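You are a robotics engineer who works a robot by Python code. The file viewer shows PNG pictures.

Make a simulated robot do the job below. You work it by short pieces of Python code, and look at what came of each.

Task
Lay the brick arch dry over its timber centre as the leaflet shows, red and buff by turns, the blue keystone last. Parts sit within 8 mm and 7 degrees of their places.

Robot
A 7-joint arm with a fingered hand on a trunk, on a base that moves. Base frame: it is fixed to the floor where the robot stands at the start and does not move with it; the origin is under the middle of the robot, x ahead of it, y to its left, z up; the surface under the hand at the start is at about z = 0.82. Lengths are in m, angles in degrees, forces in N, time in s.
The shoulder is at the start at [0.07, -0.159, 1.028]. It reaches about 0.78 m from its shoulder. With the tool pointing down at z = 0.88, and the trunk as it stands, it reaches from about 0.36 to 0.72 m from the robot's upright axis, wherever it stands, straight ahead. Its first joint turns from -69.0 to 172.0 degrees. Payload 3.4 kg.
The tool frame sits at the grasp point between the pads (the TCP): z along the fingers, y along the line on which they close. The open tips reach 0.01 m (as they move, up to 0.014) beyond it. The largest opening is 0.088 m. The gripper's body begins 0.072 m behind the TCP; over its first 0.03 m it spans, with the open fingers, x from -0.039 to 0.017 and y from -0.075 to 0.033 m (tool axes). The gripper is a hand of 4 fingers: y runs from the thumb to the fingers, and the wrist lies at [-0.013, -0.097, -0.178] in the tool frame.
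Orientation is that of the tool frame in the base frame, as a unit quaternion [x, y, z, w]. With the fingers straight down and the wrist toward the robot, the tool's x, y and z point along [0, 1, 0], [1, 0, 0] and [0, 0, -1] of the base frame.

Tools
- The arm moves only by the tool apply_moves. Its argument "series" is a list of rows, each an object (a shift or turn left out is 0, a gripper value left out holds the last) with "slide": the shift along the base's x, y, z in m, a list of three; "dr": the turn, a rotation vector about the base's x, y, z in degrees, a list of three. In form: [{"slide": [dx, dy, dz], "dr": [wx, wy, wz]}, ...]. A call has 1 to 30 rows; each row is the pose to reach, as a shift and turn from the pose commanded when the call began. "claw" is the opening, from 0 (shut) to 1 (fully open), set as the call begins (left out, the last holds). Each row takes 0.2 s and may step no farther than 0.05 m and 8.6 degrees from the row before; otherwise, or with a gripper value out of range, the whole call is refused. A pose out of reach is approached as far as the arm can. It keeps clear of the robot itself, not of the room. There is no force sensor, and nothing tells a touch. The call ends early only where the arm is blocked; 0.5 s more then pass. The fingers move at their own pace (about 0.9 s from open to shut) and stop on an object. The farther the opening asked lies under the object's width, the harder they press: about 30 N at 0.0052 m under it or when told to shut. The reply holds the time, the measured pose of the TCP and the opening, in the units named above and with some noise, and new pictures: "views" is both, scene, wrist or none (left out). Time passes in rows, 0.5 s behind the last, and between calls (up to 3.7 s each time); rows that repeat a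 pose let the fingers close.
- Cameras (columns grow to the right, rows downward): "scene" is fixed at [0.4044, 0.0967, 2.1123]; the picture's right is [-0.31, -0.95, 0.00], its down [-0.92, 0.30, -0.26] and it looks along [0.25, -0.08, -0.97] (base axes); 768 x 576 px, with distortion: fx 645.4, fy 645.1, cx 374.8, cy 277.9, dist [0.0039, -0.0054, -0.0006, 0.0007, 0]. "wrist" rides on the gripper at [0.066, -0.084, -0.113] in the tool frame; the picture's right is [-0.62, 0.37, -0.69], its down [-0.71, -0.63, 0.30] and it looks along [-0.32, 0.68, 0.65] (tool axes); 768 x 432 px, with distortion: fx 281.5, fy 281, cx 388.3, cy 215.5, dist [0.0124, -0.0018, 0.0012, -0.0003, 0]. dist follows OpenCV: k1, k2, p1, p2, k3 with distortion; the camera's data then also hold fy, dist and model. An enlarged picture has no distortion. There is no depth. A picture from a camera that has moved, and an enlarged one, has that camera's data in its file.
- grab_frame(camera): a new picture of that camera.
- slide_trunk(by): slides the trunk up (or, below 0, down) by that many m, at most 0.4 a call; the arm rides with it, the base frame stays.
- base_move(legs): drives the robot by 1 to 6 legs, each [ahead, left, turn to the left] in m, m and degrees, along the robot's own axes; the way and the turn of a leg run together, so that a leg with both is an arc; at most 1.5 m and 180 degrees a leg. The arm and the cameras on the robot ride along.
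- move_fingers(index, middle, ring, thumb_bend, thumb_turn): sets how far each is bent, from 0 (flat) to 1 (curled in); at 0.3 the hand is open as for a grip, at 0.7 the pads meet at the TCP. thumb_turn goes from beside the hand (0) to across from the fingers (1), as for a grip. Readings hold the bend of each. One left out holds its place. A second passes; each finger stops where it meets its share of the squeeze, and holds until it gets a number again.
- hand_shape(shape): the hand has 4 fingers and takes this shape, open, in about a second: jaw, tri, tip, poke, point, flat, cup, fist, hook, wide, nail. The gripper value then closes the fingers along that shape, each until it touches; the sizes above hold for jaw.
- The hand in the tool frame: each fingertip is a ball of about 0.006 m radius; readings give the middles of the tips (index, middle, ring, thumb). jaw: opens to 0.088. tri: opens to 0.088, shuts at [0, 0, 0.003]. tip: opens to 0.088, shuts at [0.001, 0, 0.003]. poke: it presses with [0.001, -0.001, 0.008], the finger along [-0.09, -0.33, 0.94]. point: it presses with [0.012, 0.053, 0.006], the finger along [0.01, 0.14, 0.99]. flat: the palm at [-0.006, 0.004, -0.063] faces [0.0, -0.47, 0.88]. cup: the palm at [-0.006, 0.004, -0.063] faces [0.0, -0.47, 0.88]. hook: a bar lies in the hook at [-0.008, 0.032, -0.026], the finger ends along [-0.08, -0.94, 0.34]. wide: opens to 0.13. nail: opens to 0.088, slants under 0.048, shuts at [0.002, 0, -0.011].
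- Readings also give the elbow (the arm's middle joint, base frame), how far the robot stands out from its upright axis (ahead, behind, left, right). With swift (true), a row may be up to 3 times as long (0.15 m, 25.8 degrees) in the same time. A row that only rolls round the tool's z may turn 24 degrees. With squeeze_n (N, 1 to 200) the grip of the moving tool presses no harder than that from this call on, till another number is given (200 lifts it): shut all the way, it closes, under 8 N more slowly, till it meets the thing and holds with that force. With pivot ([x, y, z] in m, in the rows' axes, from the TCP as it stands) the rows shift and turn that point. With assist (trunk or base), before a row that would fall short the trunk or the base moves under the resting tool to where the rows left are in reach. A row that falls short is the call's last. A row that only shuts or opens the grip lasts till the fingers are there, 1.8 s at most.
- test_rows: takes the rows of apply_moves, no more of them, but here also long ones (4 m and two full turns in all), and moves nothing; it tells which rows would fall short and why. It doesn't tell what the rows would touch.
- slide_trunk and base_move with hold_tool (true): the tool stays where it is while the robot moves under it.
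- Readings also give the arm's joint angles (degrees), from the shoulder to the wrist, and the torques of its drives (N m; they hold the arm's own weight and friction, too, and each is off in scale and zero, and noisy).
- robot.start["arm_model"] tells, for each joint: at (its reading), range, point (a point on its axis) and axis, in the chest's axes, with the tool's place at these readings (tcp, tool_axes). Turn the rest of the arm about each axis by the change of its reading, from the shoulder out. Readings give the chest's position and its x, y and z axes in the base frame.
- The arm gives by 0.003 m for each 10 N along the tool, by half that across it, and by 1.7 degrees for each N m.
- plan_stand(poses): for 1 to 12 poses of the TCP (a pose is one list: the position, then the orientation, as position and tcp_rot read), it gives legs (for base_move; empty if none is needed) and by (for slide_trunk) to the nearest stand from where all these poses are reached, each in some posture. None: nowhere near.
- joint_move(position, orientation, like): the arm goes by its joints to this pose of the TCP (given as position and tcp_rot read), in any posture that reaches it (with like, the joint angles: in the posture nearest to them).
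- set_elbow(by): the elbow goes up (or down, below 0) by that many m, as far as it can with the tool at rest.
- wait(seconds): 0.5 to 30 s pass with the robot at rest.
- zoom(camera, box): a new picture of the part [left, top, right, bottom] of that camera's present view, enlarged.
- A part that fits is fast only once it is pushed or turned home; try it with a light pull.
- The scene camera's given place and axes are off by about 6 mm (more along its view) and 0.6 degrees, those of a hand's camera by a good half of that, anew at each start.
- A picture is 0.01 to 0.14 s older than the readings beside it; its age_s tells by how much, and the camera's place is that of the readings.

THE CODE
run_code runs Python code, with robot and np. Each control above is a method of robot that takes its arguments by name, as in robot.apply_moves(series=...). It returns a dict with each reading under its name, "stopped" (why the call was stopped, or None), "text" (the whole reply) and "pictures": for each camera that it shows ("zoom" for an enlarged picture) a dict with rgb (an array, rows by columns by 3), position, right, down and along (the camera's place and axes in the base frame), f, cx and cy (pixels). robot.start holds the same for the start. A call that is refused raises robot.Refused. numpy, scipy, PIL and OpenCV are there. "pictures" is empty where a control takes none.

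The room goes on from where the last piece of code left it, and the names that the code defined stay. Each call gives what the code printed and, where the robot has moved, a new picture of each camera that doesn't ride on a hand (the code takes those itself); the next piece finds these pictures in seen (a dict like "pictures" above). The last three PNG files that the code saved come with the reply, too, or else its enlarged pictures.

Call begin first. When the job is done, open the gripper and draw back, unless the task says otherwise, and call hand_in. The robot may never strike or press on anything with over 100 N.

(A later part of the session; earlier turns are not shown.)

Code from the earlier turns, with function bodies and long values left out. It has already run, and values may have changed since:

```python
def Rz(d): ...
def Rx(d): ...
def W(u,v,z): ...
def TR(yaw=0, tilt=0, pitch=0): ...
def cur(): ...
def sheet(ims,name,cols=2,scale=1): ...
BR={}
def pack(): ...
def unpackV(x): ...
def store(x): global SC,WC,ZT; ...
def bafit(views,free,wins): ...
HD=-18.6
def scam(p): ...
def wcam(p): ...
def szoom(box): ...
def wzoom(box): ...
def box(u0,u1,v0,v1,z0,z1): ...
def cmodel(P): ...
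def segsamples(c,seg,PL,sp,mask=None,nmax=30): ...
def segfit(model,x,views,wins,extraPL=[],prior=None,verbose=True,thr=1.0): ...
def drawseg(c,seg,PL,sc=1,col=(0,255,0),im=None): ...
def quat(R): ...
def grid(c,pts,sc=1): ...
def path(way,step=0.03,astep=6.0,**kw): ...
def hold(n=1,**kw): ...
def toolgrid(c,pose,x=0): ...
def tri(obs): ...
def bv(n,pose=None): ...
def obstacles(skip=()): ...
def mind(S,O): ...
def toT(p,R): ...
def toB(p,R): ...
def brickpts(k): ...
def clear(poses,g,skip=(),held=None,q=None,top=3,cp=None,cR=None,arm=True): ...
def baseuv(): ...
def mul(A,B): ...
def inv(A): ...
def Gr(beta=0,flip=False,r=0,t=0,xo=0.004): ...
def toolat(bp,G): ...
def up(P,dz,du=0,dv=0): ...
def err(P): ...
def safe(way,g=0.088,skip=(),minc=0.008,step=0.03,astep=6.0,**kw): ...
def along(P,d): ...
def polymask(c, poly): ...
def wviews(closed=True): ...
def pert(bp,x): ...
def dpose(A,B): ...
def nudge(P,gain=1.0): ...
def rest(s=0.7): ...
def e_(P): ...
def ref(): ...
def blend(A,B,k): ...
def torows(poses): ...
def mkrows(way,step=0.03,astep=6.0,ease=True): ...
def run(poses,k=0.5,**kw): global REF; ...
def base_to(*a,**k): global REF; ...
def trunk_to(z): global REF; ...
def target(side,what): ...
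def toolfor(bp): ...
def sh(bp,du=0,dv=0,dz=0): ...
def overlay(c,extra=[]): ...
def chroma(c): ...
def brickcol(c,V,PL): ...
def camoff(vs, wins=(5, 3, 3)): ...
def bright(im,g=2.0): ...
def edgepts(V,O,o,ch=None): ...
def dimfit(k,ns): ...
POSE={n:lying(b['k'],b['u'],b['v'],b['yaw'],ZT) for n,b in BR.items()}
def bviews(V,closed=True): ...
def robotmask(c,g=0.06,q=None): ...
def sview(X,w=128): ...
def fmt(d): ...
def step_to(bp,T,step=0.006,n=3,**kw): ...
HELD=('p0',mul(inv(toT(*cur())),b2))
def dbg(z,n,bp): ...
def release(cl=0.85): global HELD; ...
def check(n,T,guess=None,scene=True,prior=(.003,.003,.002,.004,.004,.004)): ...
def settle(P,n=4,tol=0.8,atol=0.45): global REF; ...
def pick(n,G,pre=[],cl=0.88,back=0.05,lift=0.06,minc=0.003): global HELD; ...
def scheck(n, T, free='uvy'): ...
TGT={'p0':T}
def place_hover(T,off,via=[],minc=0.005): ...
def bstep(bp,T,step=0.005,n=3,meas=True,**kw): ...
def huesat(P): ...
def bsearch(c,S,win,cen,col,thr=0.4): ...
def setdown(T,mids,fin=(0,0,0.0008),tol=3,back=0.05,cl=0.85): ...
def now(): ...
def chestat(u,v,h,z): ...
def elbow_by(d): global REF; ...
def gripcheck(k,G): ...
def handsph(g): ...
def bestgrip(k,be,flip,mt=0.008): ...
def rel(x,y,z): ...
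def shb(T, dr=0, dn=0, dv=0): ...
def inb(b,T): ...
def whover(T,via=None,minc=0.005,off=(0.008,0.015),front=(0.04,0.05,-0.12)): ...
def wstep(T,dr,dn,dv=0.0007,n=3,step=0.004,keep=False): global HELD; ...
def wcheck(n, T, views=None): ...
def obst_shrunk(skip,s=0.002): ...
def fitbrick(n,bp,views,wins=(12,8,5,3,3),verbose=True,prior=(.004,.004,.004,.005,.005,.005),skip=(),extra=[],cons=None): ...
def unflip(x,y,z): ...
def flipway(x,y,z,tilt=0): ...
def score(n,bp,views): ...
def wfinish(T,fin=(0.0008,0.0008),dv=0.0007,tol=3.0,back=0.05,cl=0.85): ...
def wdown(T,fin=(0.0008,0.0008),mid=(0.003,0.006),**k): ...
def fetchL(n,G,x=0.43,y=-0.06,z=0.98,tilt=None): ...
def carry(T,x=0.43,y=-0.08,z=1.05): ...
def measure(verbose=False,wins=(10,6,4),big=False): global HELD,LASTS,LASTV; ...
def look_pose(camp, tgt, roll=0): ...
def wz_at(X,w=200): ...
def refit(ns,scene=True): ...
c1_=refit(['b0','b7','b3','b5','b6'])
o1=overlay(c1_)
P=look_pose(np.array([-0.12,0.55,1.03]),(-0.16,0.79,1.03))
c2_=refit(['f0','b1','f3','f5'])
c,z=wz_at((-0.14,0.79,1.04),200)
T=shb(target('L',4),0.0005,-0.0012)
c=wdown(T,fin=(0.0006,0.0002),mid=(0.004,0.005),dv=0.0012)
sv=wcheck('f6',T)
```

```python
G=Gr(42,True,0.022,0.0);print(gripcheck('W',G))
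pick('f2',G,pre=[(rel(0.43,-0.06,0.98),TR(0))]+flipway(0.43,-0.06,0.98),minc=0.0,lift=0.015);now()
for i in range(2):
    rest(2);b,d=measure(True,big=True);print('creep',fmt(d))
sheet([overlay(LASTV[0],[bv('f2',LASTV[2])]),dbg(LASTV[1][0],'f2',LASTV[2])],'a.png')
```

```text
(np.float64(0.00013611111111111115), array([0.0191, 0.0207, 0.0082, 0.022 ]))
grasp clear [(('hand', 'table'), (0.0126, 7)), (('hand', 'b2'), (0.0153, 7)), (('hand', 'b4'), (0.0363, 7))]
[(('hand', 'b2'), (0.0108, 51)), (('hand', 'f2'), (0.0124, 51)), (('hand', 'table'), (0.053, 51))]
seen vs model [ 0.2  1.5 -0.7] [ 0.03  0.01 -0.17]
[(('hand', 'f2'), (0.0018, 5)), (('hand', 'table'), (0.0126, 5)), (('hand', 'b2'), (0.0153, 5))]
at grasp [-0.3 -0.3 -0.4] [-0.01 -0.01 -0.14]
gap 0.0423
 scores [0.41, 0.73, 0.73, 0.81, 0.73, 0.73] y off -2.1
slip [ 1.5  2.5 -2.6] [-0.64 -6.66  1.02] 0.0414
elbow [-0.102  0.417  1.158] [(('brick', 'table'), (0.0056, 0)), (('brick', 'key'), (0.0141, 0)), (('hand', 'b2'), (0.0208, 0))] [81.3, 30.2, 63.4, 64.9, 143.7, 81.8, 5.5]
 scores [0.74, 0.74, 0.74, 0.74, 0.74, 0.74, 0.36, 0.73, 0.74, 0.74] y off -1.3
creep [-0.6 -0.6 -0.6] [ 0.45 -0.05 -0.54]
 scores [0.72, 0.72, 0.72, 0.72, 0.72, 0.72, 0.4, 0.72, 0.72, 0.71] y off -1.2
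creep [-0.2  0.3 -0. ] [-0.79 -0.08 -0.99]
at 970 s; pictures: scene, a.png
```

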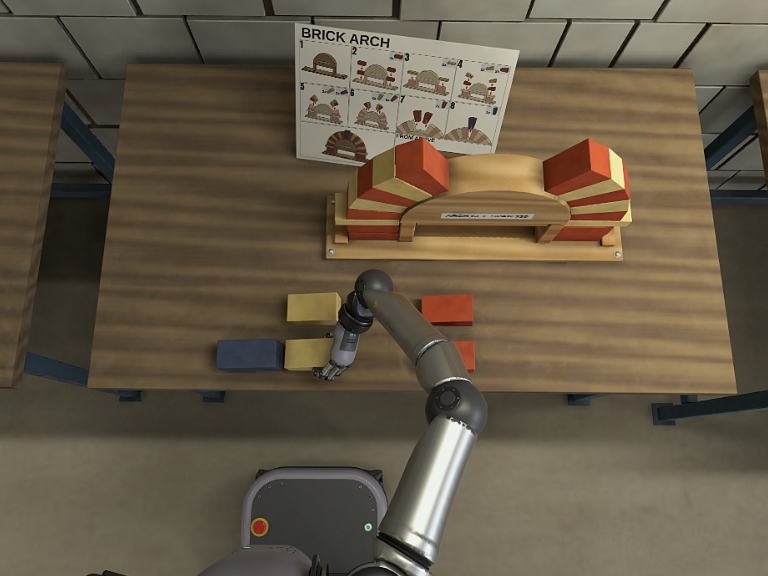

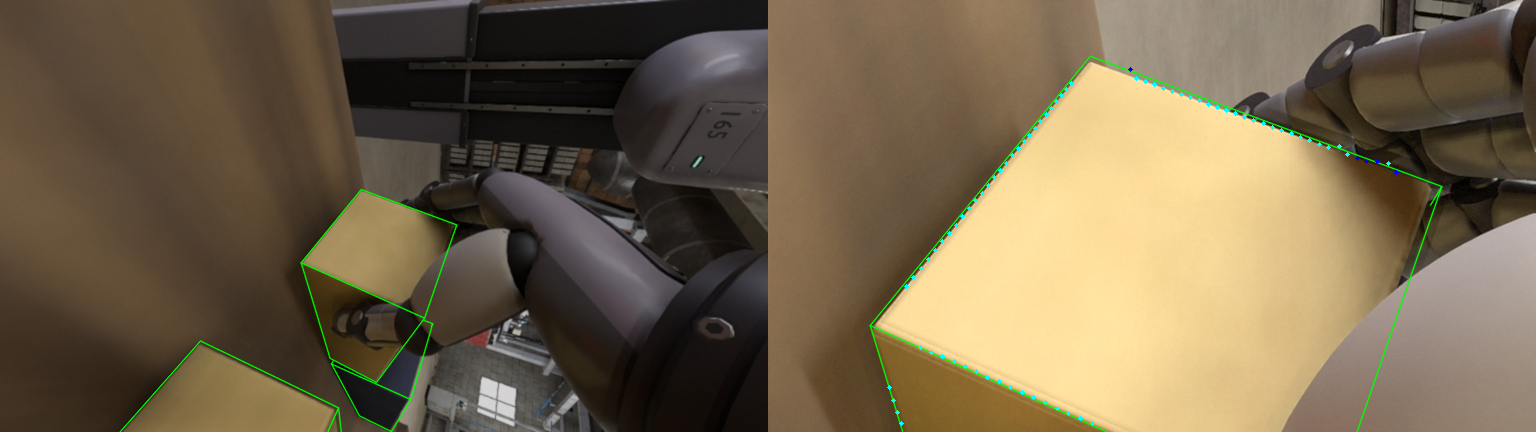

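```python
p,R=cur()
print(safe([up(cur(),0.07),(p+[0,0,0.13],Rz(HD)@Rx(-36)@Rz(-HD)@R)],g=0.055,step=0.015,astep=4,minc=0.004));rest()
b,d=measure(True,big=True);print('slip',fmt(d))
Gn=inv(HELD[1]);print(gripcheck('W',Gn),np.degrees(np.arctan2(-Gn[1][0,2],-Gn[1][2,2])))
print(safe(unflip(0.43,-0.06,1.0),g=0.055))
T=shb(target('L',5),0.0003,-0.0014);TGT['f2']=target('L',5)
carry(T,z=1.14)
Gn=inv(HELD[1]);print(gripcheck('W',Gn),np.degrees(np.arctan2(-Gn[1][0,2],-Gn[1][2,2])))
base_to(-0.22,0.22,g=0.055)
b=whover(T,off=(0.012,0.012),front=(0.05,0.03,-0.12))
```

```text
[(('brick', 'table'), (0.0122, 0)), (('brick', 'key'), (0.0141, 0)), (('hand', 'b2'), (0.0205, 0))]
 scores [0.81, 0.82, 0.82, 0.37, 0.82, 0.82, 0.82] y off -2.2
slip [-1.1  0.3 -1.3] [-0.09  0.5   1.72]
(np.float64(0.00039719791042488583), array([0.0191, 0.0198, 0.0067, 0.0224])) 48.19191936724348
[(('brick', 'key'), (0.0456, 7)), (('brick', 'b2'), (0.064, 38)), (('hand', 'key'), (0.092, 3))]
[(('brick', 'b2'), (0.0651, 0)), (('brick', 'key'), (0.0928, 0)), (('hand', 'key'), (0.1046, 0))]
 scores [0.75, 0.75, 0.75, 0.75, 0.75, 0.75, 0.4, 0.74, 0.38, 0.75] y off -0.9
carry slip [0.6 0.7 1.7] [-0.8   0.87 -1.39]
(np.float64(0.0011818916990166987), array([0.0172, 0.0213, 0.0081, 0.0206])) 49.07676480083506
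base [-0.22   0.219 -0.1  ]
[(('brick', 'f6'), (0.0119, 12)), (('brick', 'centre'), (0.0131, 12)), (('hand', 'f6'), (0.0221, 12))]
arm [-0.5  1.2  0.6] [-0.01 -0.14 -0.09]
 scores [0.77, 0.75, 0.75] y off -1.8
slip [-0.6 -0.8 -2. ] [0.15 0.91 0.4 ] | out 11.1 v 0.4 up 10.4 | rot uvz [0.15 0.78 0.32]
 fit f2 [(45, 0.36)] sd [0.1 0.2 0.1] [0.1 0.1 0.2]
scene-wrist [ 1.5 -0.5  0. ] [-0.02 -0.05  0.01]
elbow [0.108 0.473 1.343] [(('brick', 'f6'), (0.0095, 0)), (('brick', 'centre'), (0.012, 0)), (('hand', 'f6'), (0.022, 0))] [129.8, 41.1, 58.2, 85.3, 107.6, 50.7, -135.7]
at 994 s; pictures: scene, a.png
```

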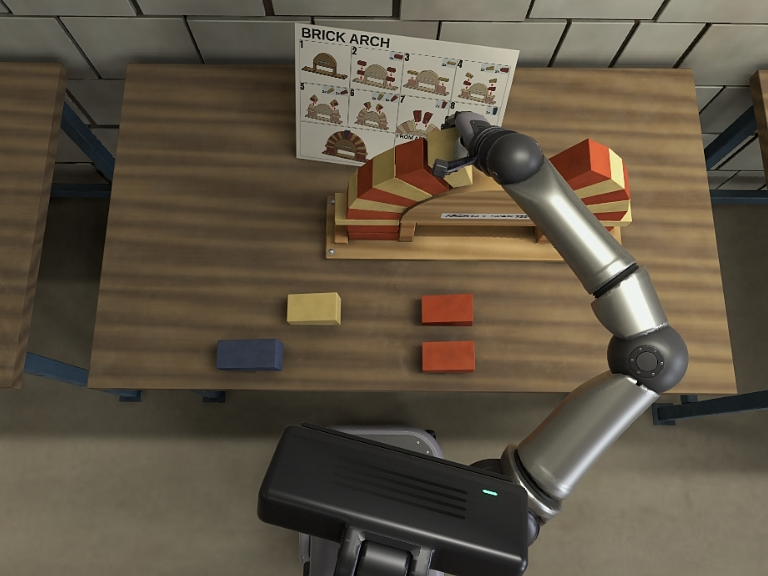

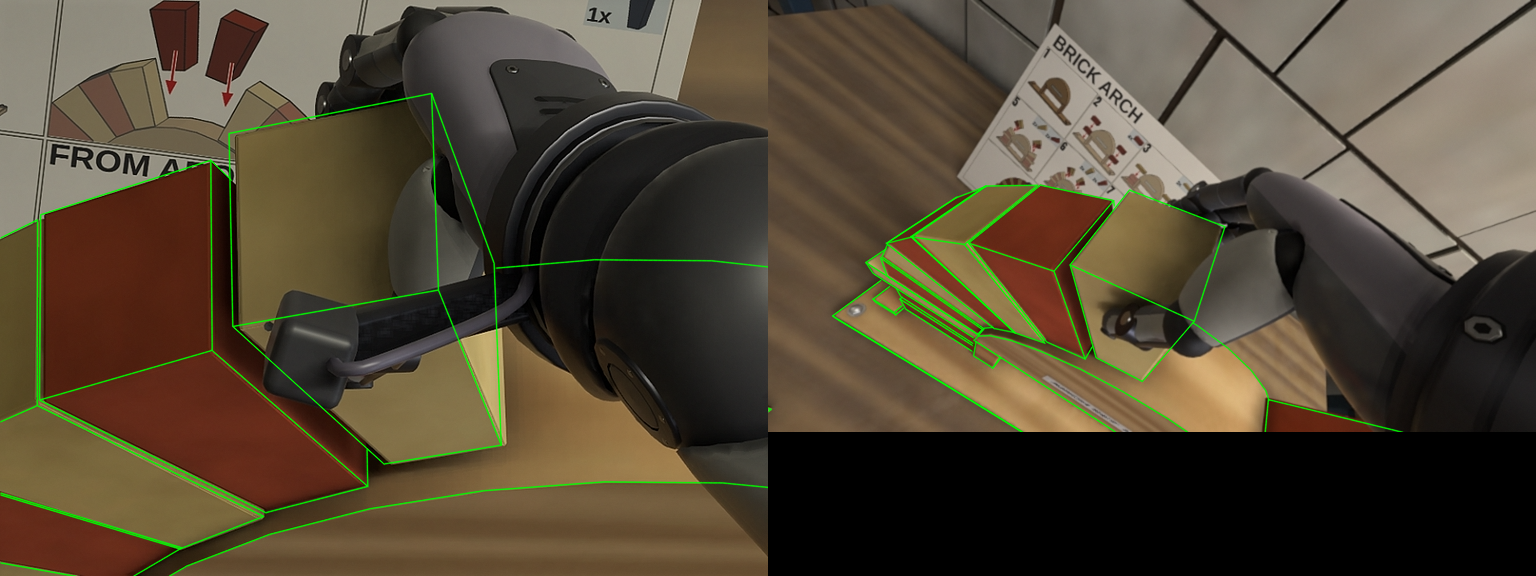

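```python
c=wdown(T,fin=(0.0006,0.0002),mid=(0.005,0.004),dv=0.0008)
print(safe([up(cur(),0.03,0.0,0),(W(-0.07,0.66,1.24),TR(0,15)),(W(-0.2,0.64,1.06),TR(0,0))]))
base_to(-0.38,0.14)
sv=wcheck('f2',T);sheet([overlay(sv),overlay(c)],'a.png')
```

```text
arm err [-0.1 -1.1  0.1] [ 0.01 -0.15 -0.05] | slip [1.2 0.5 1.6] [ 0.41  0.07 -0.1 ] | out 6.1 v 0.2 up 5.7 | rot uvz [ 0.41 -0.08 -0.15]
arm err [ 1.2 -1.1  0.9] [ 0.05  0.19 -0.03] | slip [-2.1 -0.5  0.7] [ 0.85  0.54 -0.06] | out 2.4 v -0.8 up -0.0 | rot uvz [ 0.9   0.73 -0.09]
Traceback (most recent call last):
  File "code90", line 1, in <module>
    c=wdown(T,fin=(0.0006,0.0002),mid=(0.005,0.004),dv=0.0008)
  File "code67", line 15, in wdown
    return wfinish(T,fin,**k)
  File "code67", line 11, in wfinish
    print(safe([along(cur(),back)],g=0.075,minc=0.0005,step=0.012))
          ~~~~^^^^^^^^^^^^^^^^^^^^^^^^^^^^^^^^^^^^^^^^^^^^^^^^^^^^
  File "code26", line 41, in safe
    if c[0][1][0]<minc:raise RuntimeError(f'tight {c}')
                       ^^^^^^^^^^^^^^^^^^^^^^^^^^^^^^^^
RuntimeError: tight [(('hand', 'f2'), (0.0002, 0)), (('hand', 'f6'), (0.0123, 0)), (('hand', 'centre'), (0.0605, 0))]
at 1002 s; pictures: scene, 1473_zoom.png, 1481_zoom.png, 1482_zoom.png
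```

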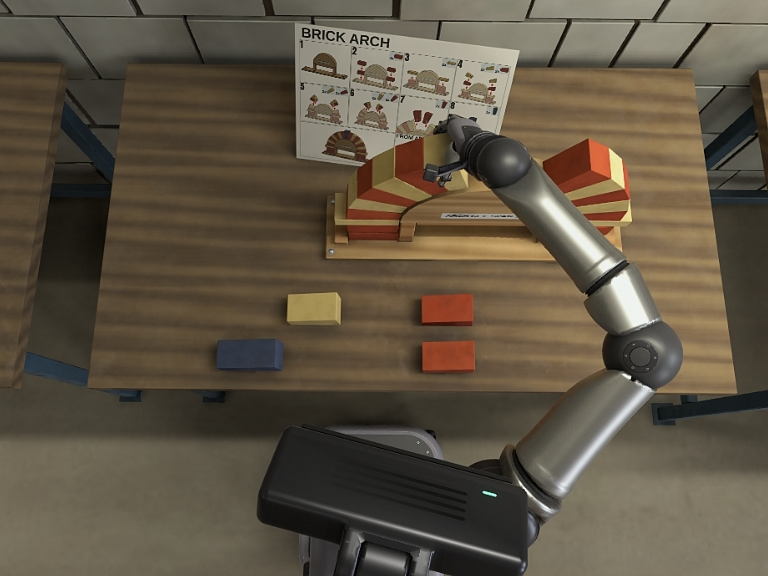

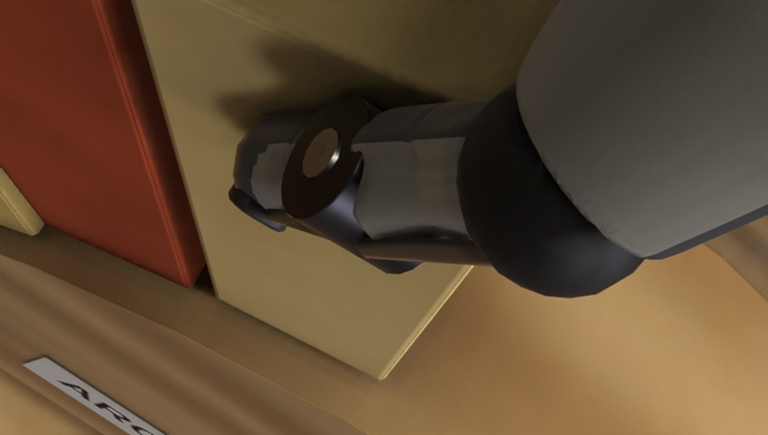

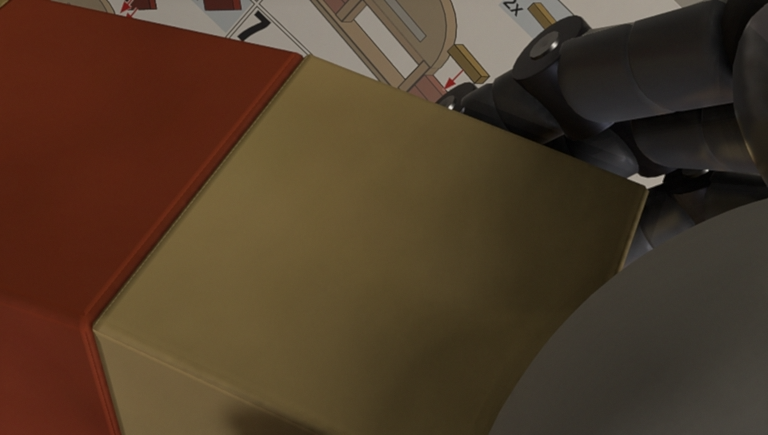

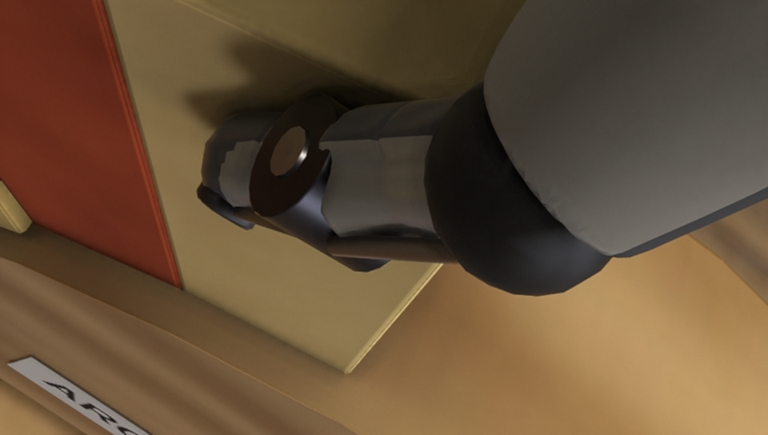

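```python
def wfinish(T,fin=(0.0008,0.0008),dv=0.0007,tol=3.0,back=0.05,cl=0.88):
    n=HELD[0]
    for i in range(2):
        b=wstep(T,*fin,dv=dv,n=2,step=0.003);e,a=dpose(b,T)
        if np.abs(e).max()<tol and np.abs(a).max()<2.5:break
        if LASTS<0.6 or (T[1].T@e)[2]<0:raise RuntimeError('look first')
    else:raise RuntimeError('look first')
    release(cl)
    print(safe([along(cur(),back)],g=0.075,minc=-0.002,step=0.008))
    c,vs=check(n,T,scene=False);return c
print(safe([along(cur(),0.05)],g=0.075,minc=-0.001,step=0.008))
c,vs=check('f2',T,scene=False)
print(safe([up(cur(),0.03,0.0,0),(W(-0.07,0.66,1.24),TR(0,15)),(W(-0.2,0.64,1.06),TR(0,0))]))
base_to(-0.38,0.14)
sv=wcheck('f2',T);sheet([overlay(sv),overlay(c)],'a.png')
```

```text
[(('hand', 'f2'), (0.0002, 0)), (('hand', 'f6'), (0.0119, 0)), (('hand', 'centre'), (0.0591, 0))]
 fit f2 [(78, 0.27), (50, 0.29)] sd [0.2 0.3 0.4] [0.1 0.3 0.2]
f2 off target [-0.4  0.3  2.6] [ 0.64  0.13 -0.04]
[(('hand', 'f2'), (0.0162, 1)), (('hand', 'f6'), (0.0476, 0)), (('hand', 'centre'), (0.072, 12))]
base [-0.375  0.137 -0.1  ]
 fit f2 [(159, 0.46)] sd [0.2 0.5 1. ] [0.2 0.1 0.1]
f2 placed: out -1.8 v 0.7 up 0.5 | rot uvz [ 0.02  0.17 -0.17]
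at 1011 s; pictures: scene, a.png
```

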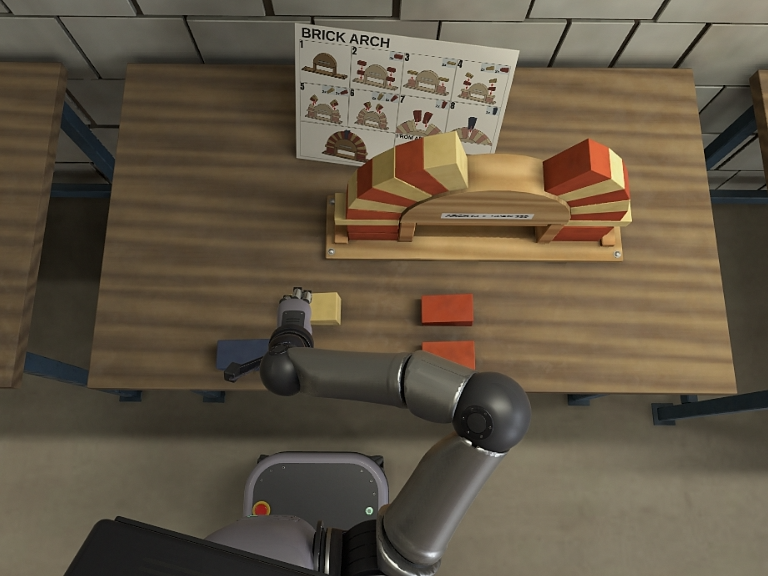

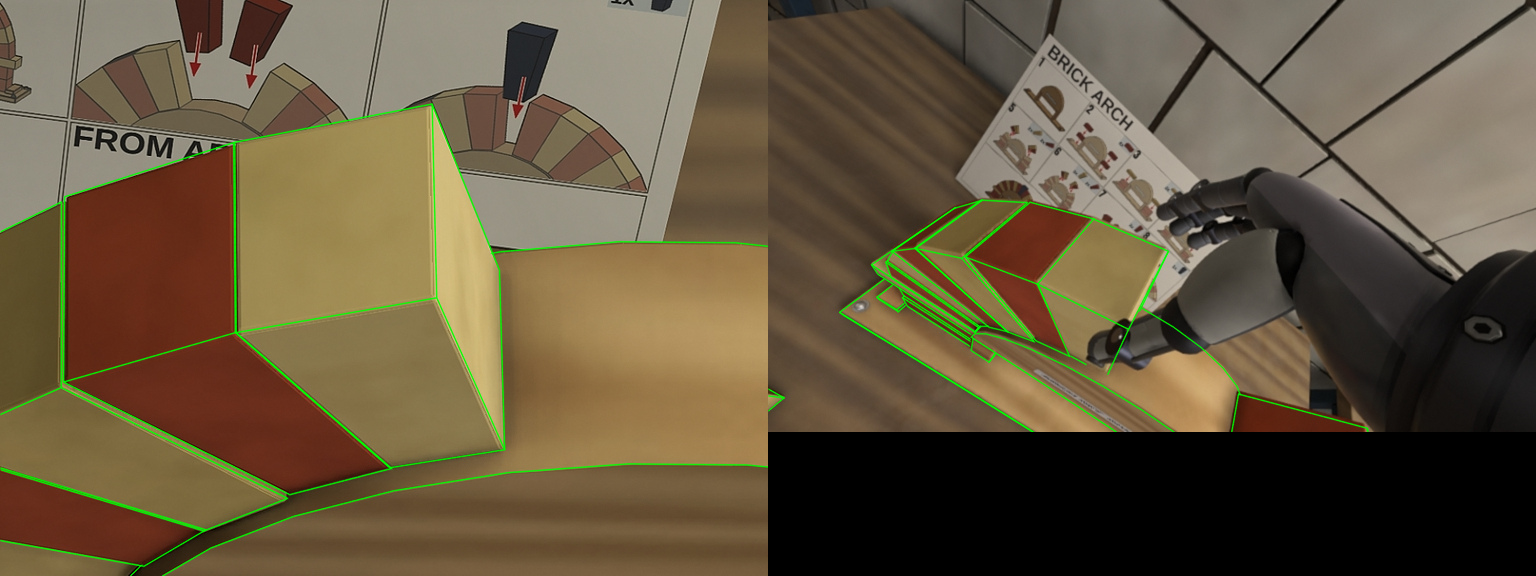

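```python
POSE['f2']=shb(target('L',5),0.0003,-0.001,0);POSE['f6']=shb(target('L',4),0.0003,-0.001,0.0005)
G=Gr(47,False,0.014,0.002);print(gripcheck('W',G))
pick('b2',G,minc=0.0,lift=0.05);now()
T=shb(target('R',5),0.0012,-0.002);TGT['b2']=target('R',5)
print(safe([up(cur(),0.06)],g=0.055));carry(T,z=1.14)
base_to(-0.04,0.23,g=0.055)
b=whover(T,off=(0.012,0.012),front=(0.05,0.03,-0.12))
```

```text
(np.float64(-0.00021083389592109134), array([0.0144, 0.0222, 0.0153, 0.0184]))
grasp clear [(('hand', 'table'), (0.0066, 7)), (('hand', 'plate'), (0.0524, 7)), (('hand', 'key'), (0.0682, 7))]
[(('hand', 'b2'), (0.0129, 10)), (('hand', 'table'), (0.0443, 10)), (('hand', 'plate'), (0.05, 10))]
seen vs model [ 0.6 -1.3  0.6] [ 0.11 -0.05 -0.09]
[(('hand', 'b2'), (0.0002, 5)), (('hand', 'table'), (0.0066, 5)), (('hand', 'plate'), (0.0524, 5))]
at grasp [ 0.2  0.4 -0.9] [-0.17 -0.26 -0.12]
gap 0.0425
 scores [0.95, 0.95, 0.95] y off -1.0
slip [-1.4  1.5  0.7] [ 1.   -2.35 -0.14] 0.0416
elbow [-0.003  0.387  1.175] [(('brick', 'key'), (0.0395, 0)), (('brick', 'table'), (0.0494, 0)), (('hand', 'table'), (0.0568, 0))] [82.2, 55.3, 64.4, 108.8, 19.6, 17.3, -60.9]
[(('brick', 'key'), (0.0399, 0)), (('brick', 'table'), (0.0671, 0)), (('hand', 'plate'), (0.0676, 0))]
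[(('brick', 'key'), (0.0487, 0)), (('hand', 'key'), (0.0845, 0)), (('brick', 'plate'), (0.0991, 0))]
 scores [0.84, 0.84, 0.84, 0.84, 0.84, 0.84, 0.84] y off 0.4
carry slip [ 1.1 -1.3 -1.4] [ 0.51  0.65 -1.46]
base [-0.045  0.231  0.1  ]
[(('brick', 'b6'), (0.0128, 12)), (('brick', 'centre'), (0.014, 12)), (('hand', 'b6'), (0.0188, 12))]
arm [-0.2  0.5 -0.3] [ 0.27  0.01 -0.17]
 scores [0.81, 0.81, 0.81] y off 0.9
slip [-1.  -0.5 -0.7] [-0.69 -0.37  0.4 ] | out 10.6 v 0.1 up 12.7 | rot uvz [-0.41 -0.36  0.23]
 no view
scene-wrist [0. 0. 0.] [0. 0. 0.]
elbow [0.206 0.495 1.39 ] [(('brick', 'centre'), (0.0124, 0)), (('brick', 'b6'), (0.0131, 0)), (('hand', 'b6'), (0.0188, 0))] [136.8, 23.6, 48.6, 86.2, 95.1, 65.1, -132.1]
at 1041 s; pictures: scene, a.png
```

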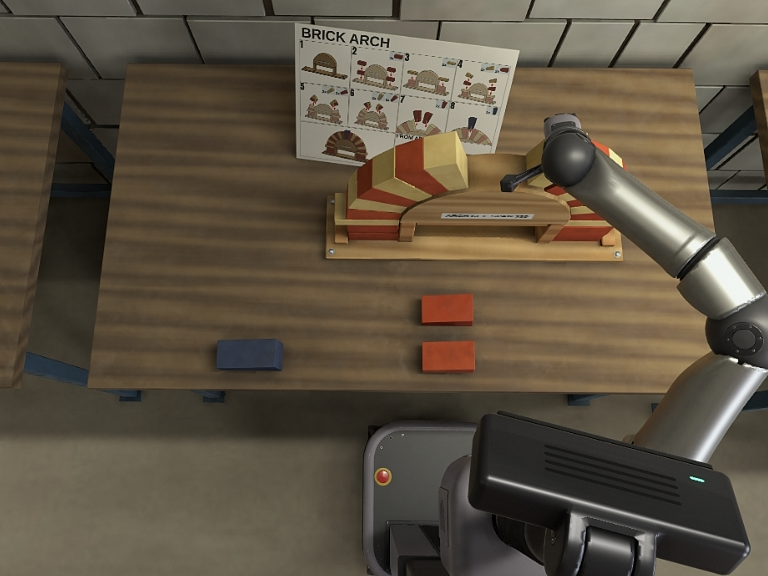

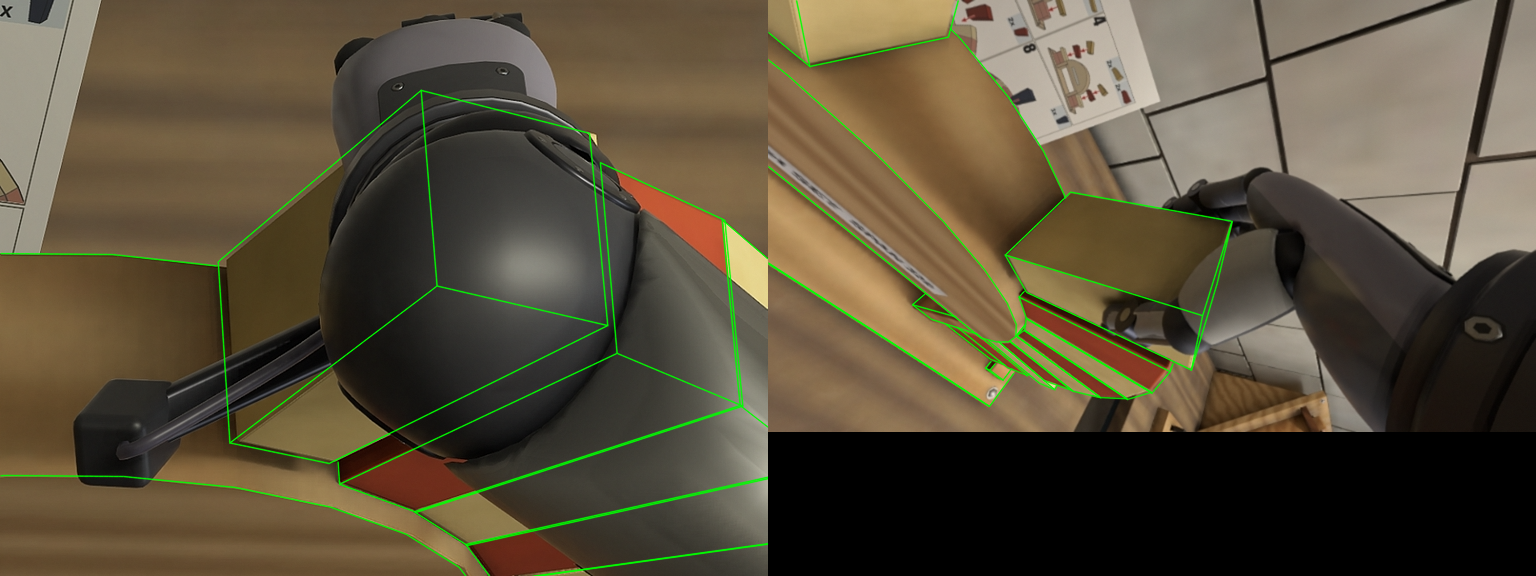

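```python
c=wdown(T,fin=(0.0003,0.0008),mid=(0.005,0.005),dv=0.001)
print(safe([up(cur(),0.03,0.0,0),(W(0.05,0.66,1.24),TR(0,0)),(W(-0.02,0.64,1.06),TR(0,0))]))
base_to(-0.11,0.10)
sv=wcheck('b2',T);sheet([overlay(sv),overlay(c)],'a.png')
POSE['b2']=T
for be,r,t in[(26,.004,0),(42,.022,0),(49,.022,0)]:
    G=Gr(be,True,r,t);P=toolat(target('L',6),G);print('L6',be,clear([P,along(P,0.025),along(P,0.05)],0.078,arm=False))
sav=dict(POSE);POSE['f4']=target('L',6)
for be,r,t in[(47,.014,.002),(55,.015,.002),(62,.022,0.001)]:
    G=Gr(be,False,r,t);P=toolat(target('R',6),G);print('R6',be,gripcheck('W',G),clear([P,along(P,0.025),along(P,0.05)],0.078,arm=False),clear([toolat(sav['b4'],G)],0.078,arm=False,skip=('b4',)))
POSE['b4']=target('R',6)
for be,r,t in[(55,.023,.005),(65,.033,0.001),(75,.031,0.001)]:
    G=Gr(be,False,r,t);P=toolat(target('R','K'),G);print('K',be,gripcheck('K',G),clear([P,along(P,0.025),along(P,0.05)],0.078,arm=False),clear([toolat(sav['key'],G)],0.078,arm=False,skip=('key',)))
POSE=sav
```

```text
arm err [0.5 0.7 0.2] [-0.03 -0.21  0.28] | slip [-0.2  0.1  0. ] [ 0.22 -0.25 -0.14] | out 5.4 v 1.7 up 4.7 | rot uvz [ 0.19 -0.46  0.14]
arm err [-0.1  0.7  0.8] [ 0.05  0.09 -0.11] | slip [-0.2 -0.1 -0.6] [-0.27  0.42  0.16] | out 0.4 v 1.6 up 1.1 | rot uvz [-0.22  0.51  0.05]
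[(('hand', 'b2'), (0.0032, 0)), (('hand', 'b6'), (0.0118, 0)), (('hand', 'b5'), (0.0583, 0))]
 fit b2 [(129, 0.24), (91, 0.21)] sd [0.1 0.1 0.1] [0.1 0.1 0.1]
b2 off target [-1.1  1.2  1.2] [ 0.26  0.03 -0.01]
[(('hand', 'b2'), (0.0121, 0)), (('hand', 'b6'), (0.0468, 0)), (('hand', 'f2'), (0.0642, 0))]
base [-0.111  0.101 -0.4  ]
 fit b2 [(180, 0.42)] sd [0.2 0.3 0.5] [0.2 0.1 0.1]
b2 placed: out 1.1 v 0.1 up 0.5 | rot uvz [-0.08  0.25  0.04]
L6 26 [(('hand', 'b2'), (-0.0052, 0)), (('hand', 'f2'), (0.0136, 0)), (('hand', 'b6'), (0.029, 0))]
L6 42 [(('hand', 'f2'), (0.0133, 0)), (('hand', 'b2'), (0.0342, 0)), (('hand', 'centre'), (0.0526, 0))]
L6 49 [(('hand', 'f2'), (0.0124, 0)), (('hand', 'b2'), (0.044, 1)), (('hand', 'centre'), (0.0543, 0))]
R6 47 (np.float64(-0.00021083389592109134), array([0.0144, 0.0222, 0.0153, 0.0184])) [(('hand', 'f4'), (0.0107, 0)), (('hand', 'b2'), (0.0108, 0)), (('hand', 'f2'), (0.0393, 0))] [(('hand', 'table'), (0.0066, 0)), (('hand', 'plate'), (0.0526, 0)), (('hand', 'centre'), (0.088, 0))]
R6 55 (np.float64(0.00013611111111111115), array([0.0138, 0.0219, 0.0133, 0.0182])) [(('hand', 'b2'), (0.0108, 0)), (('hand', 'f4'), (0.02, 0)), (('hand', 'f2'), (0.0403, 0))] [(('hand', 'table'), (0.0048, 0)), (('hand', 'plate'), (0.0526, 0)), (('hand', 'centre'), (0.088, 0))]
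R6 62 (np.float64(0.00013611111111111115), array([0.015 , 0.0212, 0.0113, 0.0197])) [(('hand', 'b2'), (0.0108, 0)), (('hand', 'f4'), (0.032, 0)), (('hand', 'f2'), (0.0403, 0))] [(('hand', 'table'), (0.0031, 0)), (('hand', 'plate'), (0.0526, 0)), (('hand', 'centre'), (0.0891, 0))]
K 55 (np.float64(0.00027837964803505144), array([0.0127, 0.0249, 0.0181, 0.0171])) [(('hand', 'f4'), (0.0048, 0)), (('hand', 'b4'), (0.0108, 0)), (('hand', 'f2'), (0.0259, 0))] [(('hand', 'table'), (0.0097, 0)), (('hand', 'plate'), (0.1476, 0)), (('hand', 'stopL'), (0.1783, 0))]
K 65 (np.float64(0.00013611111111111115), array([0.0171, 0.0233, 0.0128, 0.0218])) [(('hand', 'f4'), (0.0071, 0)), (('hand', 'b4'), (0.0108, 0)), (('hand', 'f2'), (0.0452, 0))] [(('hand', 'table'), (0.0048, 0)), (('hand', 'plate'), (0.1476, 0)), (('hand', 'stopL'), (0.1784, 0))]
K 75 (np.float64(0.0014541634818379737), array([0.0165, 0.0227, 0.0107, 0.0214])) [(('hand', 'f4'), (0.0092, 0)), (('hand', 'b4'), (0.0108, 0)), (('hand', 'f2'), (0.0568, 0))] [(('hand', 'table'), (0.0031, 0)), (('hand', 'plate'), (0.1476, 0)), (('hand', 'stopL'), (0.1784, 0))]
at 1056 s; pictures: scene, a.png
```

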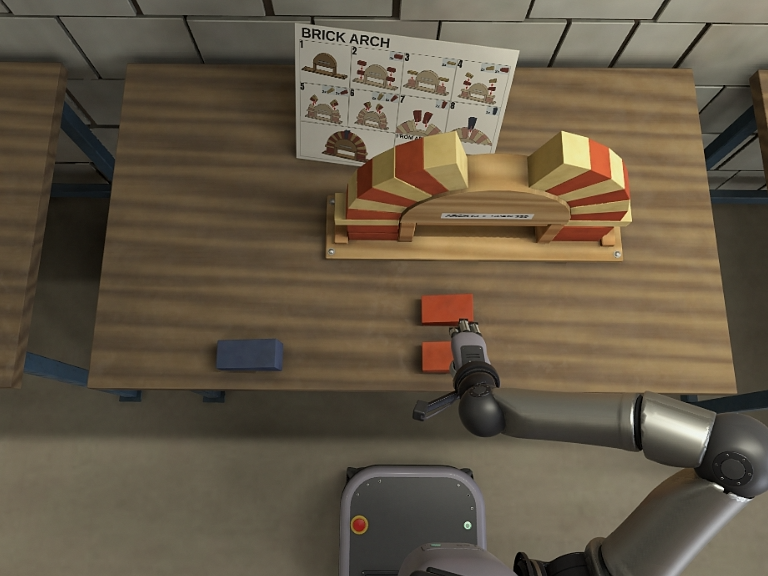

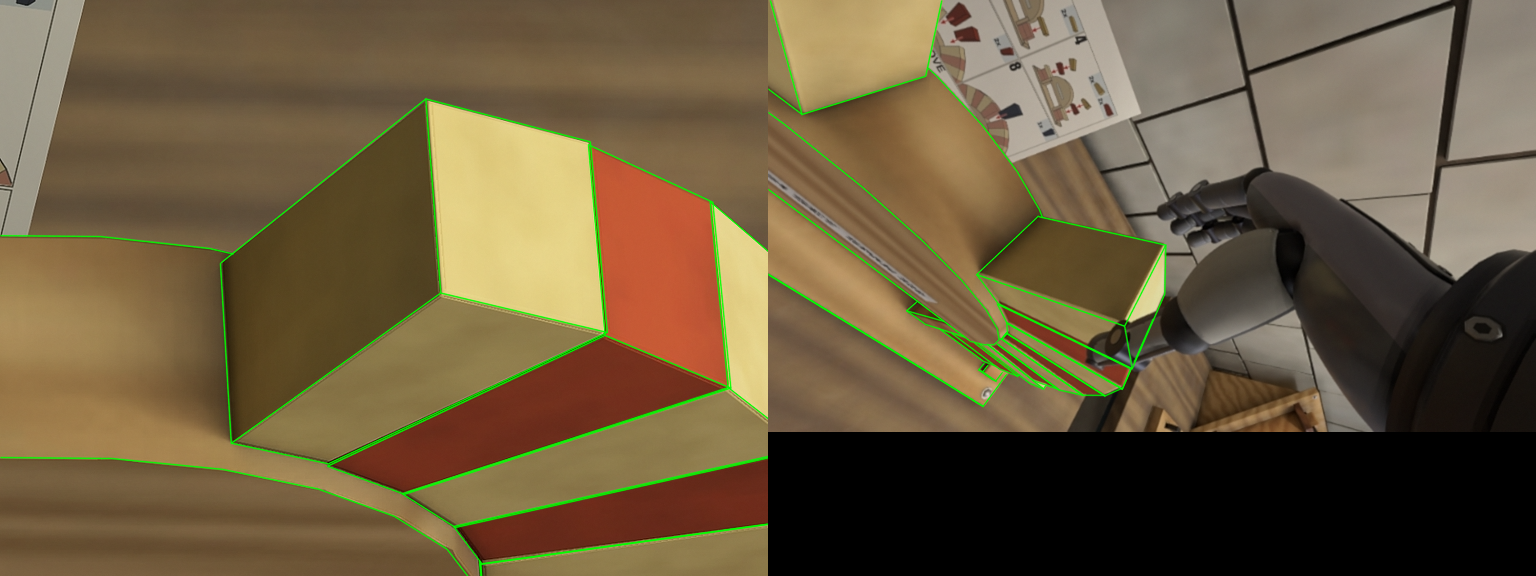

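```python
POSE['b2']=shb(target('R',5),0.0015,-0.0015,0.0003)
G=Gr(42,True,0.022,-0.0005)
pick('f4',G,pre=[(rel(0.43,-0.06,0.98),TR(0))]+flipway(0.43,-0.06,0.98),minc=0.0,lift=0.015);now()
rest(1);b,d=measure(True,big=True);print('creep',fmt(d))
def gripinfo():
    Gn=inv(HELD[1]);print('grip',gripcheck(BR[HELD[0]]['k'],Gn),np.degrees(np.arctan2(-Gn[1][0,2],-Gn[1][2,2])).round(1))
gripinfo()
p,R=cur()
print(safe([up(cur(),0.07),(p+[0,0,0.13],Rz(HD)@Rx(-36)@Rz(-HD)@R)],g=0.055,step=0.015,astep=4,minc=0.002));rest()
b,d=measure(True,big=True);print('slip',fmt(d));gripinfo()
print(safe(unflip(0.43,-0.06,1.0),g=0.055))
T=shb(target('L',6),0.0006,-0.0012);TGT['f4']=target('L',6)
carry(T,z=1.14);gripinfo()
base_to(-0.18,0.22,g=0.055)
b=whover(T,off=(0.014,0.011),front=(0.06,0.025,-0.13))
```

```text
grasp clear [(('hand', 'table'), (0.0121, 7)), (('hand', 'b4'), (0.0152, 4)), (('arm', 'b4'), (0.0625, 7))]
[(('hand', 'b4'), (0.0107, 51)), (('hand', 'f4'), (0.0124, 51)), (('hand', 'table'), (0.0525, 51))]
seen vs model [-0.5  1.8  0.7] [-0.03 -0.01  0.1 ]
[(('hand', 'f4'), (0.0018, 5)), (('hand', 'table'), (0.0121, 5)), (('hand', 'b4'), (0.0152, 0))]
at grasp [0.2 0.7 0.1] [ 0.07 -0.03  0.13]
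gap 0.0428
 scores [0.45, 0.8, 0.8] y off 0.0
slip [-0.6  0.3 -4. ] [ 0.05 -6.48  1.  ] 0.0416
elbow [0.171 0.424 1.162] [(('brick', 'table'), (0.0064, 0)), (('hand', 'b4'), (0.0182, 0)), (('hand', 'table'), (0.0276, 0))] [81.3, 30.4, 63.1, 66.0, 144.1, 81.1, 5.4]
 scores [0.74, 0.74, 0.74, 0.75, 0.74, 0.39, 0.37, 0.7, 0.74, 0.74] y off -0.0
creep [ 0.1  0.  -0. ] [ 0.08 -0.11  0.06]
grip (np.float64(0.0020333431347289536), array([0.0191, 0.0197, 0.0066, 0.0225])) 48.6
[(('brick', 'table'), (0.0126, 0)), (('hand', 'b4'), (0.0191, 1)), (('hand', 'table'), (0.0342, 0))]
 scores [0.77, 0.77, 0.77, 0.4, 0.77, 0.77, 0.77] y off -1.1
slip [-2.5  1.3  1.5] [ 0.11  0.09 -1.01]
grip (np.float64(0.002013505424962962), array([0.0164, 0.0226, 0.0095, 0.0197])) 48.5
[(('brick', 'b4'), (0.0612, 38)), (('hand', 'b4'), (0.1115, 27)), (('hand', 'centre'), (0.1116, 8))]
[(('brick', 'b4'), (0.0645, 0)), (('brick', 'table'), (0.1246, 0)), (('hand', 'b4'), (0.1257, 0))]
 scores [0.75, 0.75, 0.75, 0.75, 0.75, 0.75, 0.75] y off -1.1
carry slip [-0.6 -0.2  0.1] [-0.31  0.54 -0.58]
grip (np.float64(0.0020456203443743144), array([0.0166, 0.0222, 0.0091, 0.02  ])) 49.0
base [-0.177  0.223 -0.5  ]
[(('brick', 'f2'), (0.0119, 13)), (('brick', 'centre'), (0.0154, 13)), (('hand', 'f2'), (0.0215, 13))]
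arm [0.5 0.8 0.3] [ 0.18  0.22 -0.05]
 scores [0.77, 0.77, 0.77] y off -1.3
slip [-0.3 -0.  -2.4] [0.25 0.67 0.71] | out 11.9 v 0.8 up 10.6 | rot uvz [0.43 0.9  0.66]
 fit f4 [(60, 0.26)] sd [0.1 0.1 0.1] [0.1 0.1 0.1]
scene-wrist [ 0.4 -0.8  0. ] [-0.01 -0.04  0.08]
elbow [0.172 0.463 1.335] [(('brick', 'f2'), (0.0104, 0)), (('brick', 'centre'), (0.0129, 0)), (('hand', 'f2'), (0.0221, 0))] [129.8, 47.3, 58.5, 86.9, 116.9, 45.3, -139.3]
at 1101 s; pictures: scene, a.png
```

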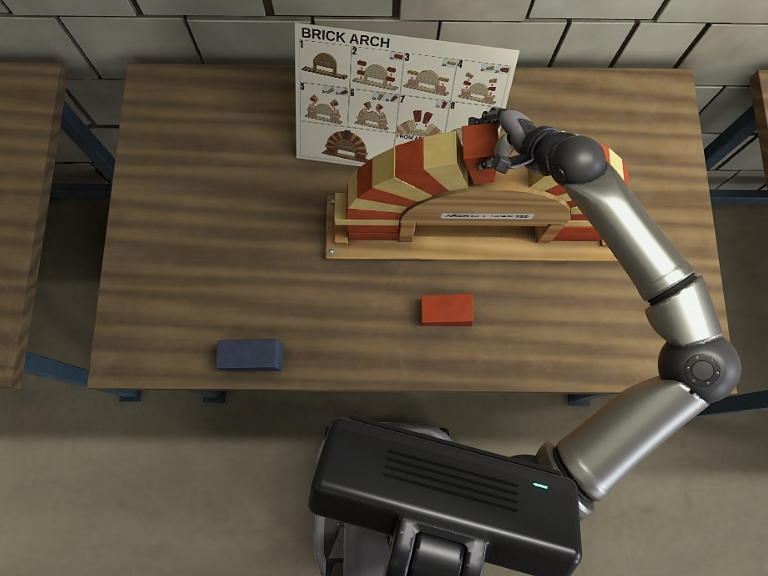

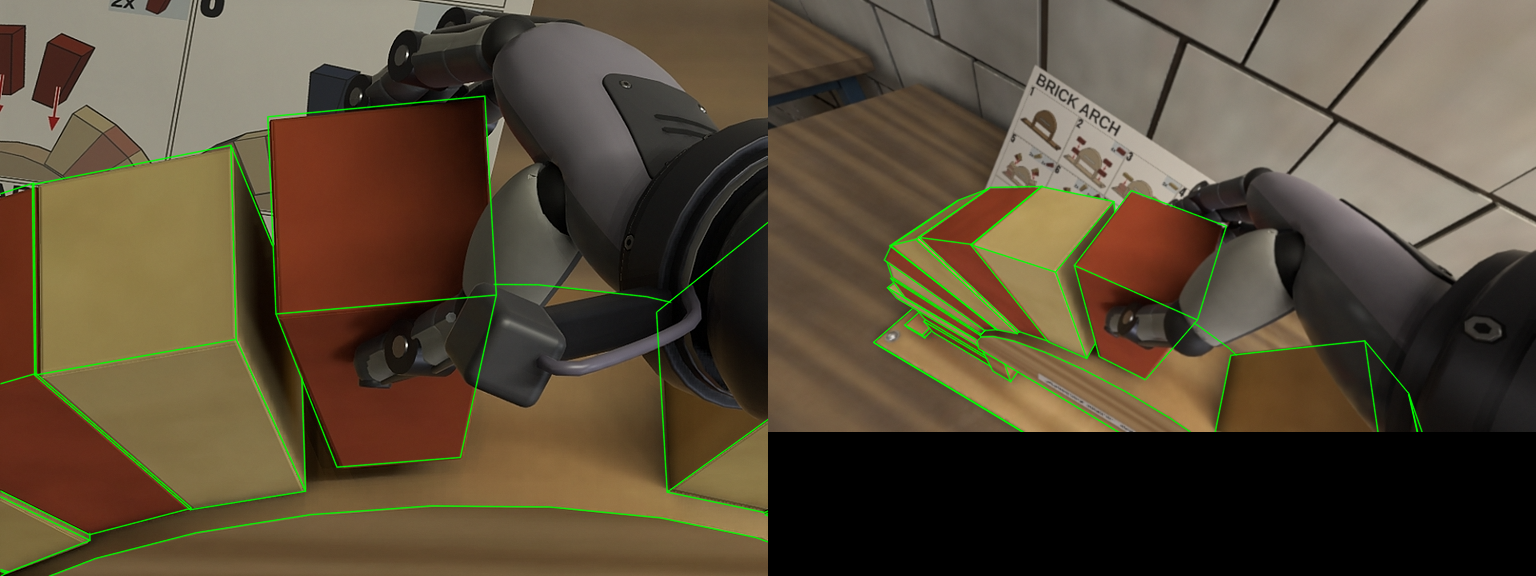

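```python
c=wdown(T,fin=(0.0005,0.0003),mid=(0.005,0.004),dv=0.001)
print(safe([up(cur(),0.03,0.0,0),(W(-0.02,0.66,1.25),TR(0,25)),(W(-0.12,0.64,1.06),TR(0,0))]))
base_to(-0.12,0.13)
sv=wcheck('f4',T);sheet([overlay(sv),overlay(c)],'a.png')
```

```text
arm err [-0.6 -1.3 -0. ] [ 0.06 -0.04 -0.4 ] | slip [-0.  -0.5  2.8] [ 0.15 -0.26 -1.15] | out 7.8 v -0.8 up 4.0 | rot uvz [ 0.21 -0.3  -1.55]
arm err [ 0.  -0.5  1.8] [0.03 0.11 0.01] | slip [-0.1  0.8 -2.5] [0.07 0.73 0.51] | out -0.2 v 1.3 up 0.1 | rot uvz [0.1  0.84 0.52]
[(('hand', 'f4'), (0.0035, 0)), (('hand', 'f2'), (0.0117, 0)), (('hand', 'b2'), (0.0476, 3))]
 fit f4 [(83, 0.37), (66, 0.41)] sd [0.1 0.1 0.2] [0.1 0.1 0.1]
f4 off target [ 0.1 -0.7  1.1] [0.56 0.71 0.56]
[(('hand', 'f4'), (0.0166, 3)), (('hand', 'f2'), (0.0465, 0)), (('hand', 'b2'), (0.0647, 5))]
base [-0.124  0.13  -0.5  ]
 fit f4 [(124, 0.17)] sd [0.2 0.6 1.3] [0.2 0.1 0.1]
f4 placed: out -1.3 v 0.8 up 0.7 | rot uvz [-0.2   0.14 -0.09]
at 1119 s; pictures: scene, a.png
```

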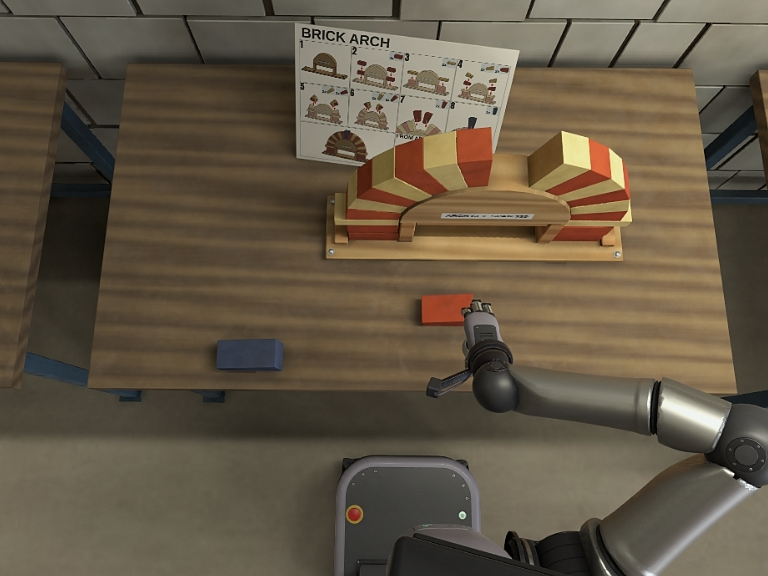

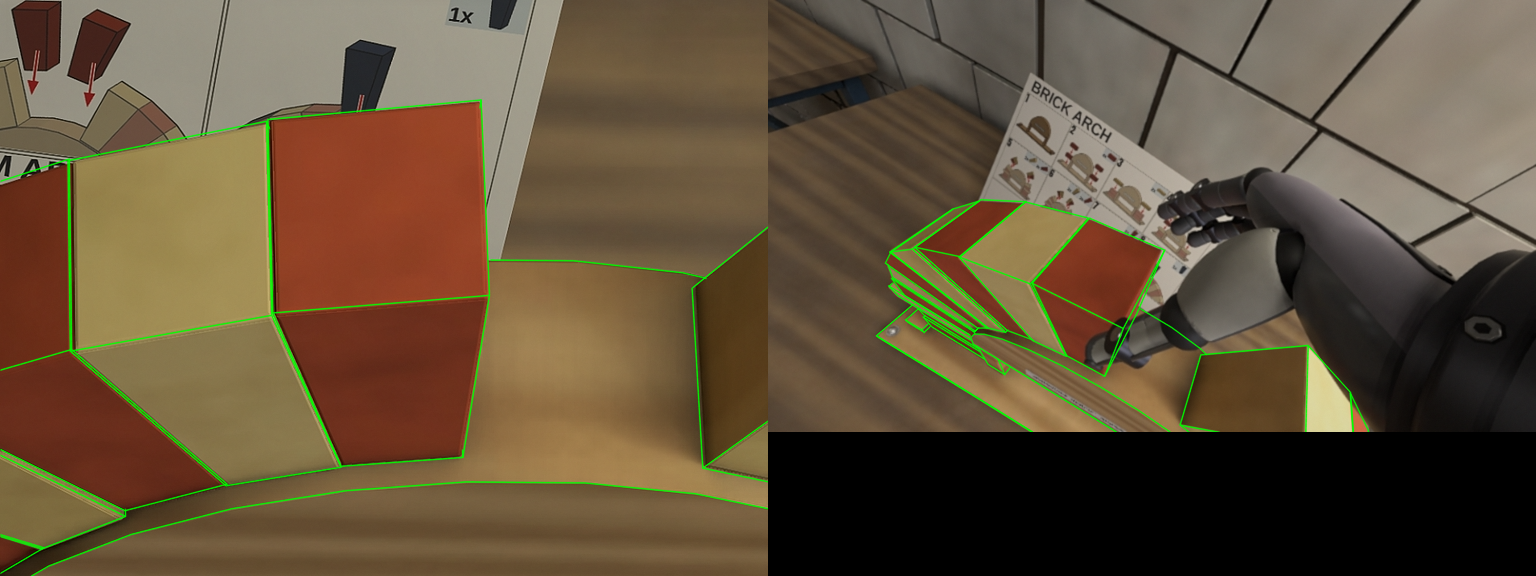

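```python
POSE['f4']=shb(target('L',6),0.0003,-0.0006,0)
G=Gr(55,False,0.016,0.003);print(gripcheck('W',G))
pick('b4',G,minc=0.0,lift=0.06);now();gripinfo()
T=shb(target('R',6),0.0012,-0.0016);TGT['b4']=target('R',6)
print(safe([up(cur(),0.06)],g=0.055));carry(T,z=1.15);gripinfo()
base_to(-0.06,0.22,g=0.055)
b=whover(T,off=(0.014,0.011),front=(0.08,0.022,-0.13))
```

```text
(np.float64(0.00013611111111111115), array([0.0129, 0.023 , 0.0144, 0.0173]))
grasp clear [(('hand', 'table'), (0.0059, 7)), (('hand', 'plate'), (0.0524, 5)), (('hand', 'centre'), (0.0878, 4))]
[(('hand', 'b4'), (0.0124, 12)), (('hand', 'table'), (0.0387, 12)), (('hand', 'plate'), (0.05, 12))]
seen vs model [-0.9 -0.3 -0.2] [ 0.13  0.05 -0.23]
[(('hand', 'b4'), (0.0021, 5)), (('hand', 'table'), (0.0059, 5)), (('hand', 'plate'), (0.0524, 0))]
at grasp [-0.6  0.6  0.4] [ 0.01  0.02 -0.02]
gap 0.0417
 scores [0.97, 0.97, 0.97] y off -0.4
slip [ 0.4  0.6 -1. ] [-0.11 -3.14 -0.96] 0.0418
elbow [0.264 0.36  1.158] [(('brick', 'table'), (0.0546, 0)), (('hand', 'plate'), (0.0646, 0)), (('hand', 'table'), (0.0648, 0))] [74.5, 58.5, 72.4, 103.9, 25.8, 6.3, -67.8]
grip (np.float64(0.0004605819797881168), array([0.012 , 0.0233, 0.0141, 0.0165])) 58.1
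[(('hand', 'plate'), (0.0691, 0)), (('brick', 'table'), (0.0728, 0)), (('brick', 'plate'), (0.0802, 0))]
[(('hand', 'centre'), (0.0939, 0)), (('hand', 'legL'), (0.102, 0)), (('brick', 'plate'), (0.1025, 0))]
 scores [0.97, 0.97, 0.97, 0.31, 0.97, 0.97, 0.97] y off 0.0
carry slip [-1.3 -0.6 -1.7] [-0.32  2.07  0.3 ]
grip (np.float64(0.0008833626071075885), array([0.0127, 0.0233, 0.0145, 0.0171])) 56.1
base [-0.058  0.22  -0.2  ]
[(('brick', 'b2'), (0.0122, 13)), (('brick', 'centre'), (0.016, 13)), (('hand', 'b2'), (0.0185, 13))]
arm [-1.2 -0.4  0.1] [ 0.1  -0.04 -0.16]
 scores [0.93, 0.93, 0.93] y off 0.6
slip [-0.1 -0.1  0.4] [ 0.73  0.31 -2.1 ] | out 14.2 v -0.5 up 12.4 | rot uvz [ 0.83  0.27 -2.25]
 no view
scene-wrist [0. 0. 0.] [0. 0. 0.]
elbow [0.162 0.504 1.393] [(('brick', 'b2'), (0.0125, 0)), (('brick', 'centre'), (0.0156, 0)), (('hand', 'b2'), (0.0196, 0))] [132.0, 16.6, 55.0, 79.2, 91.5, 72.2, -131.7]
at 1148 s; pictures: scene, a.png
```

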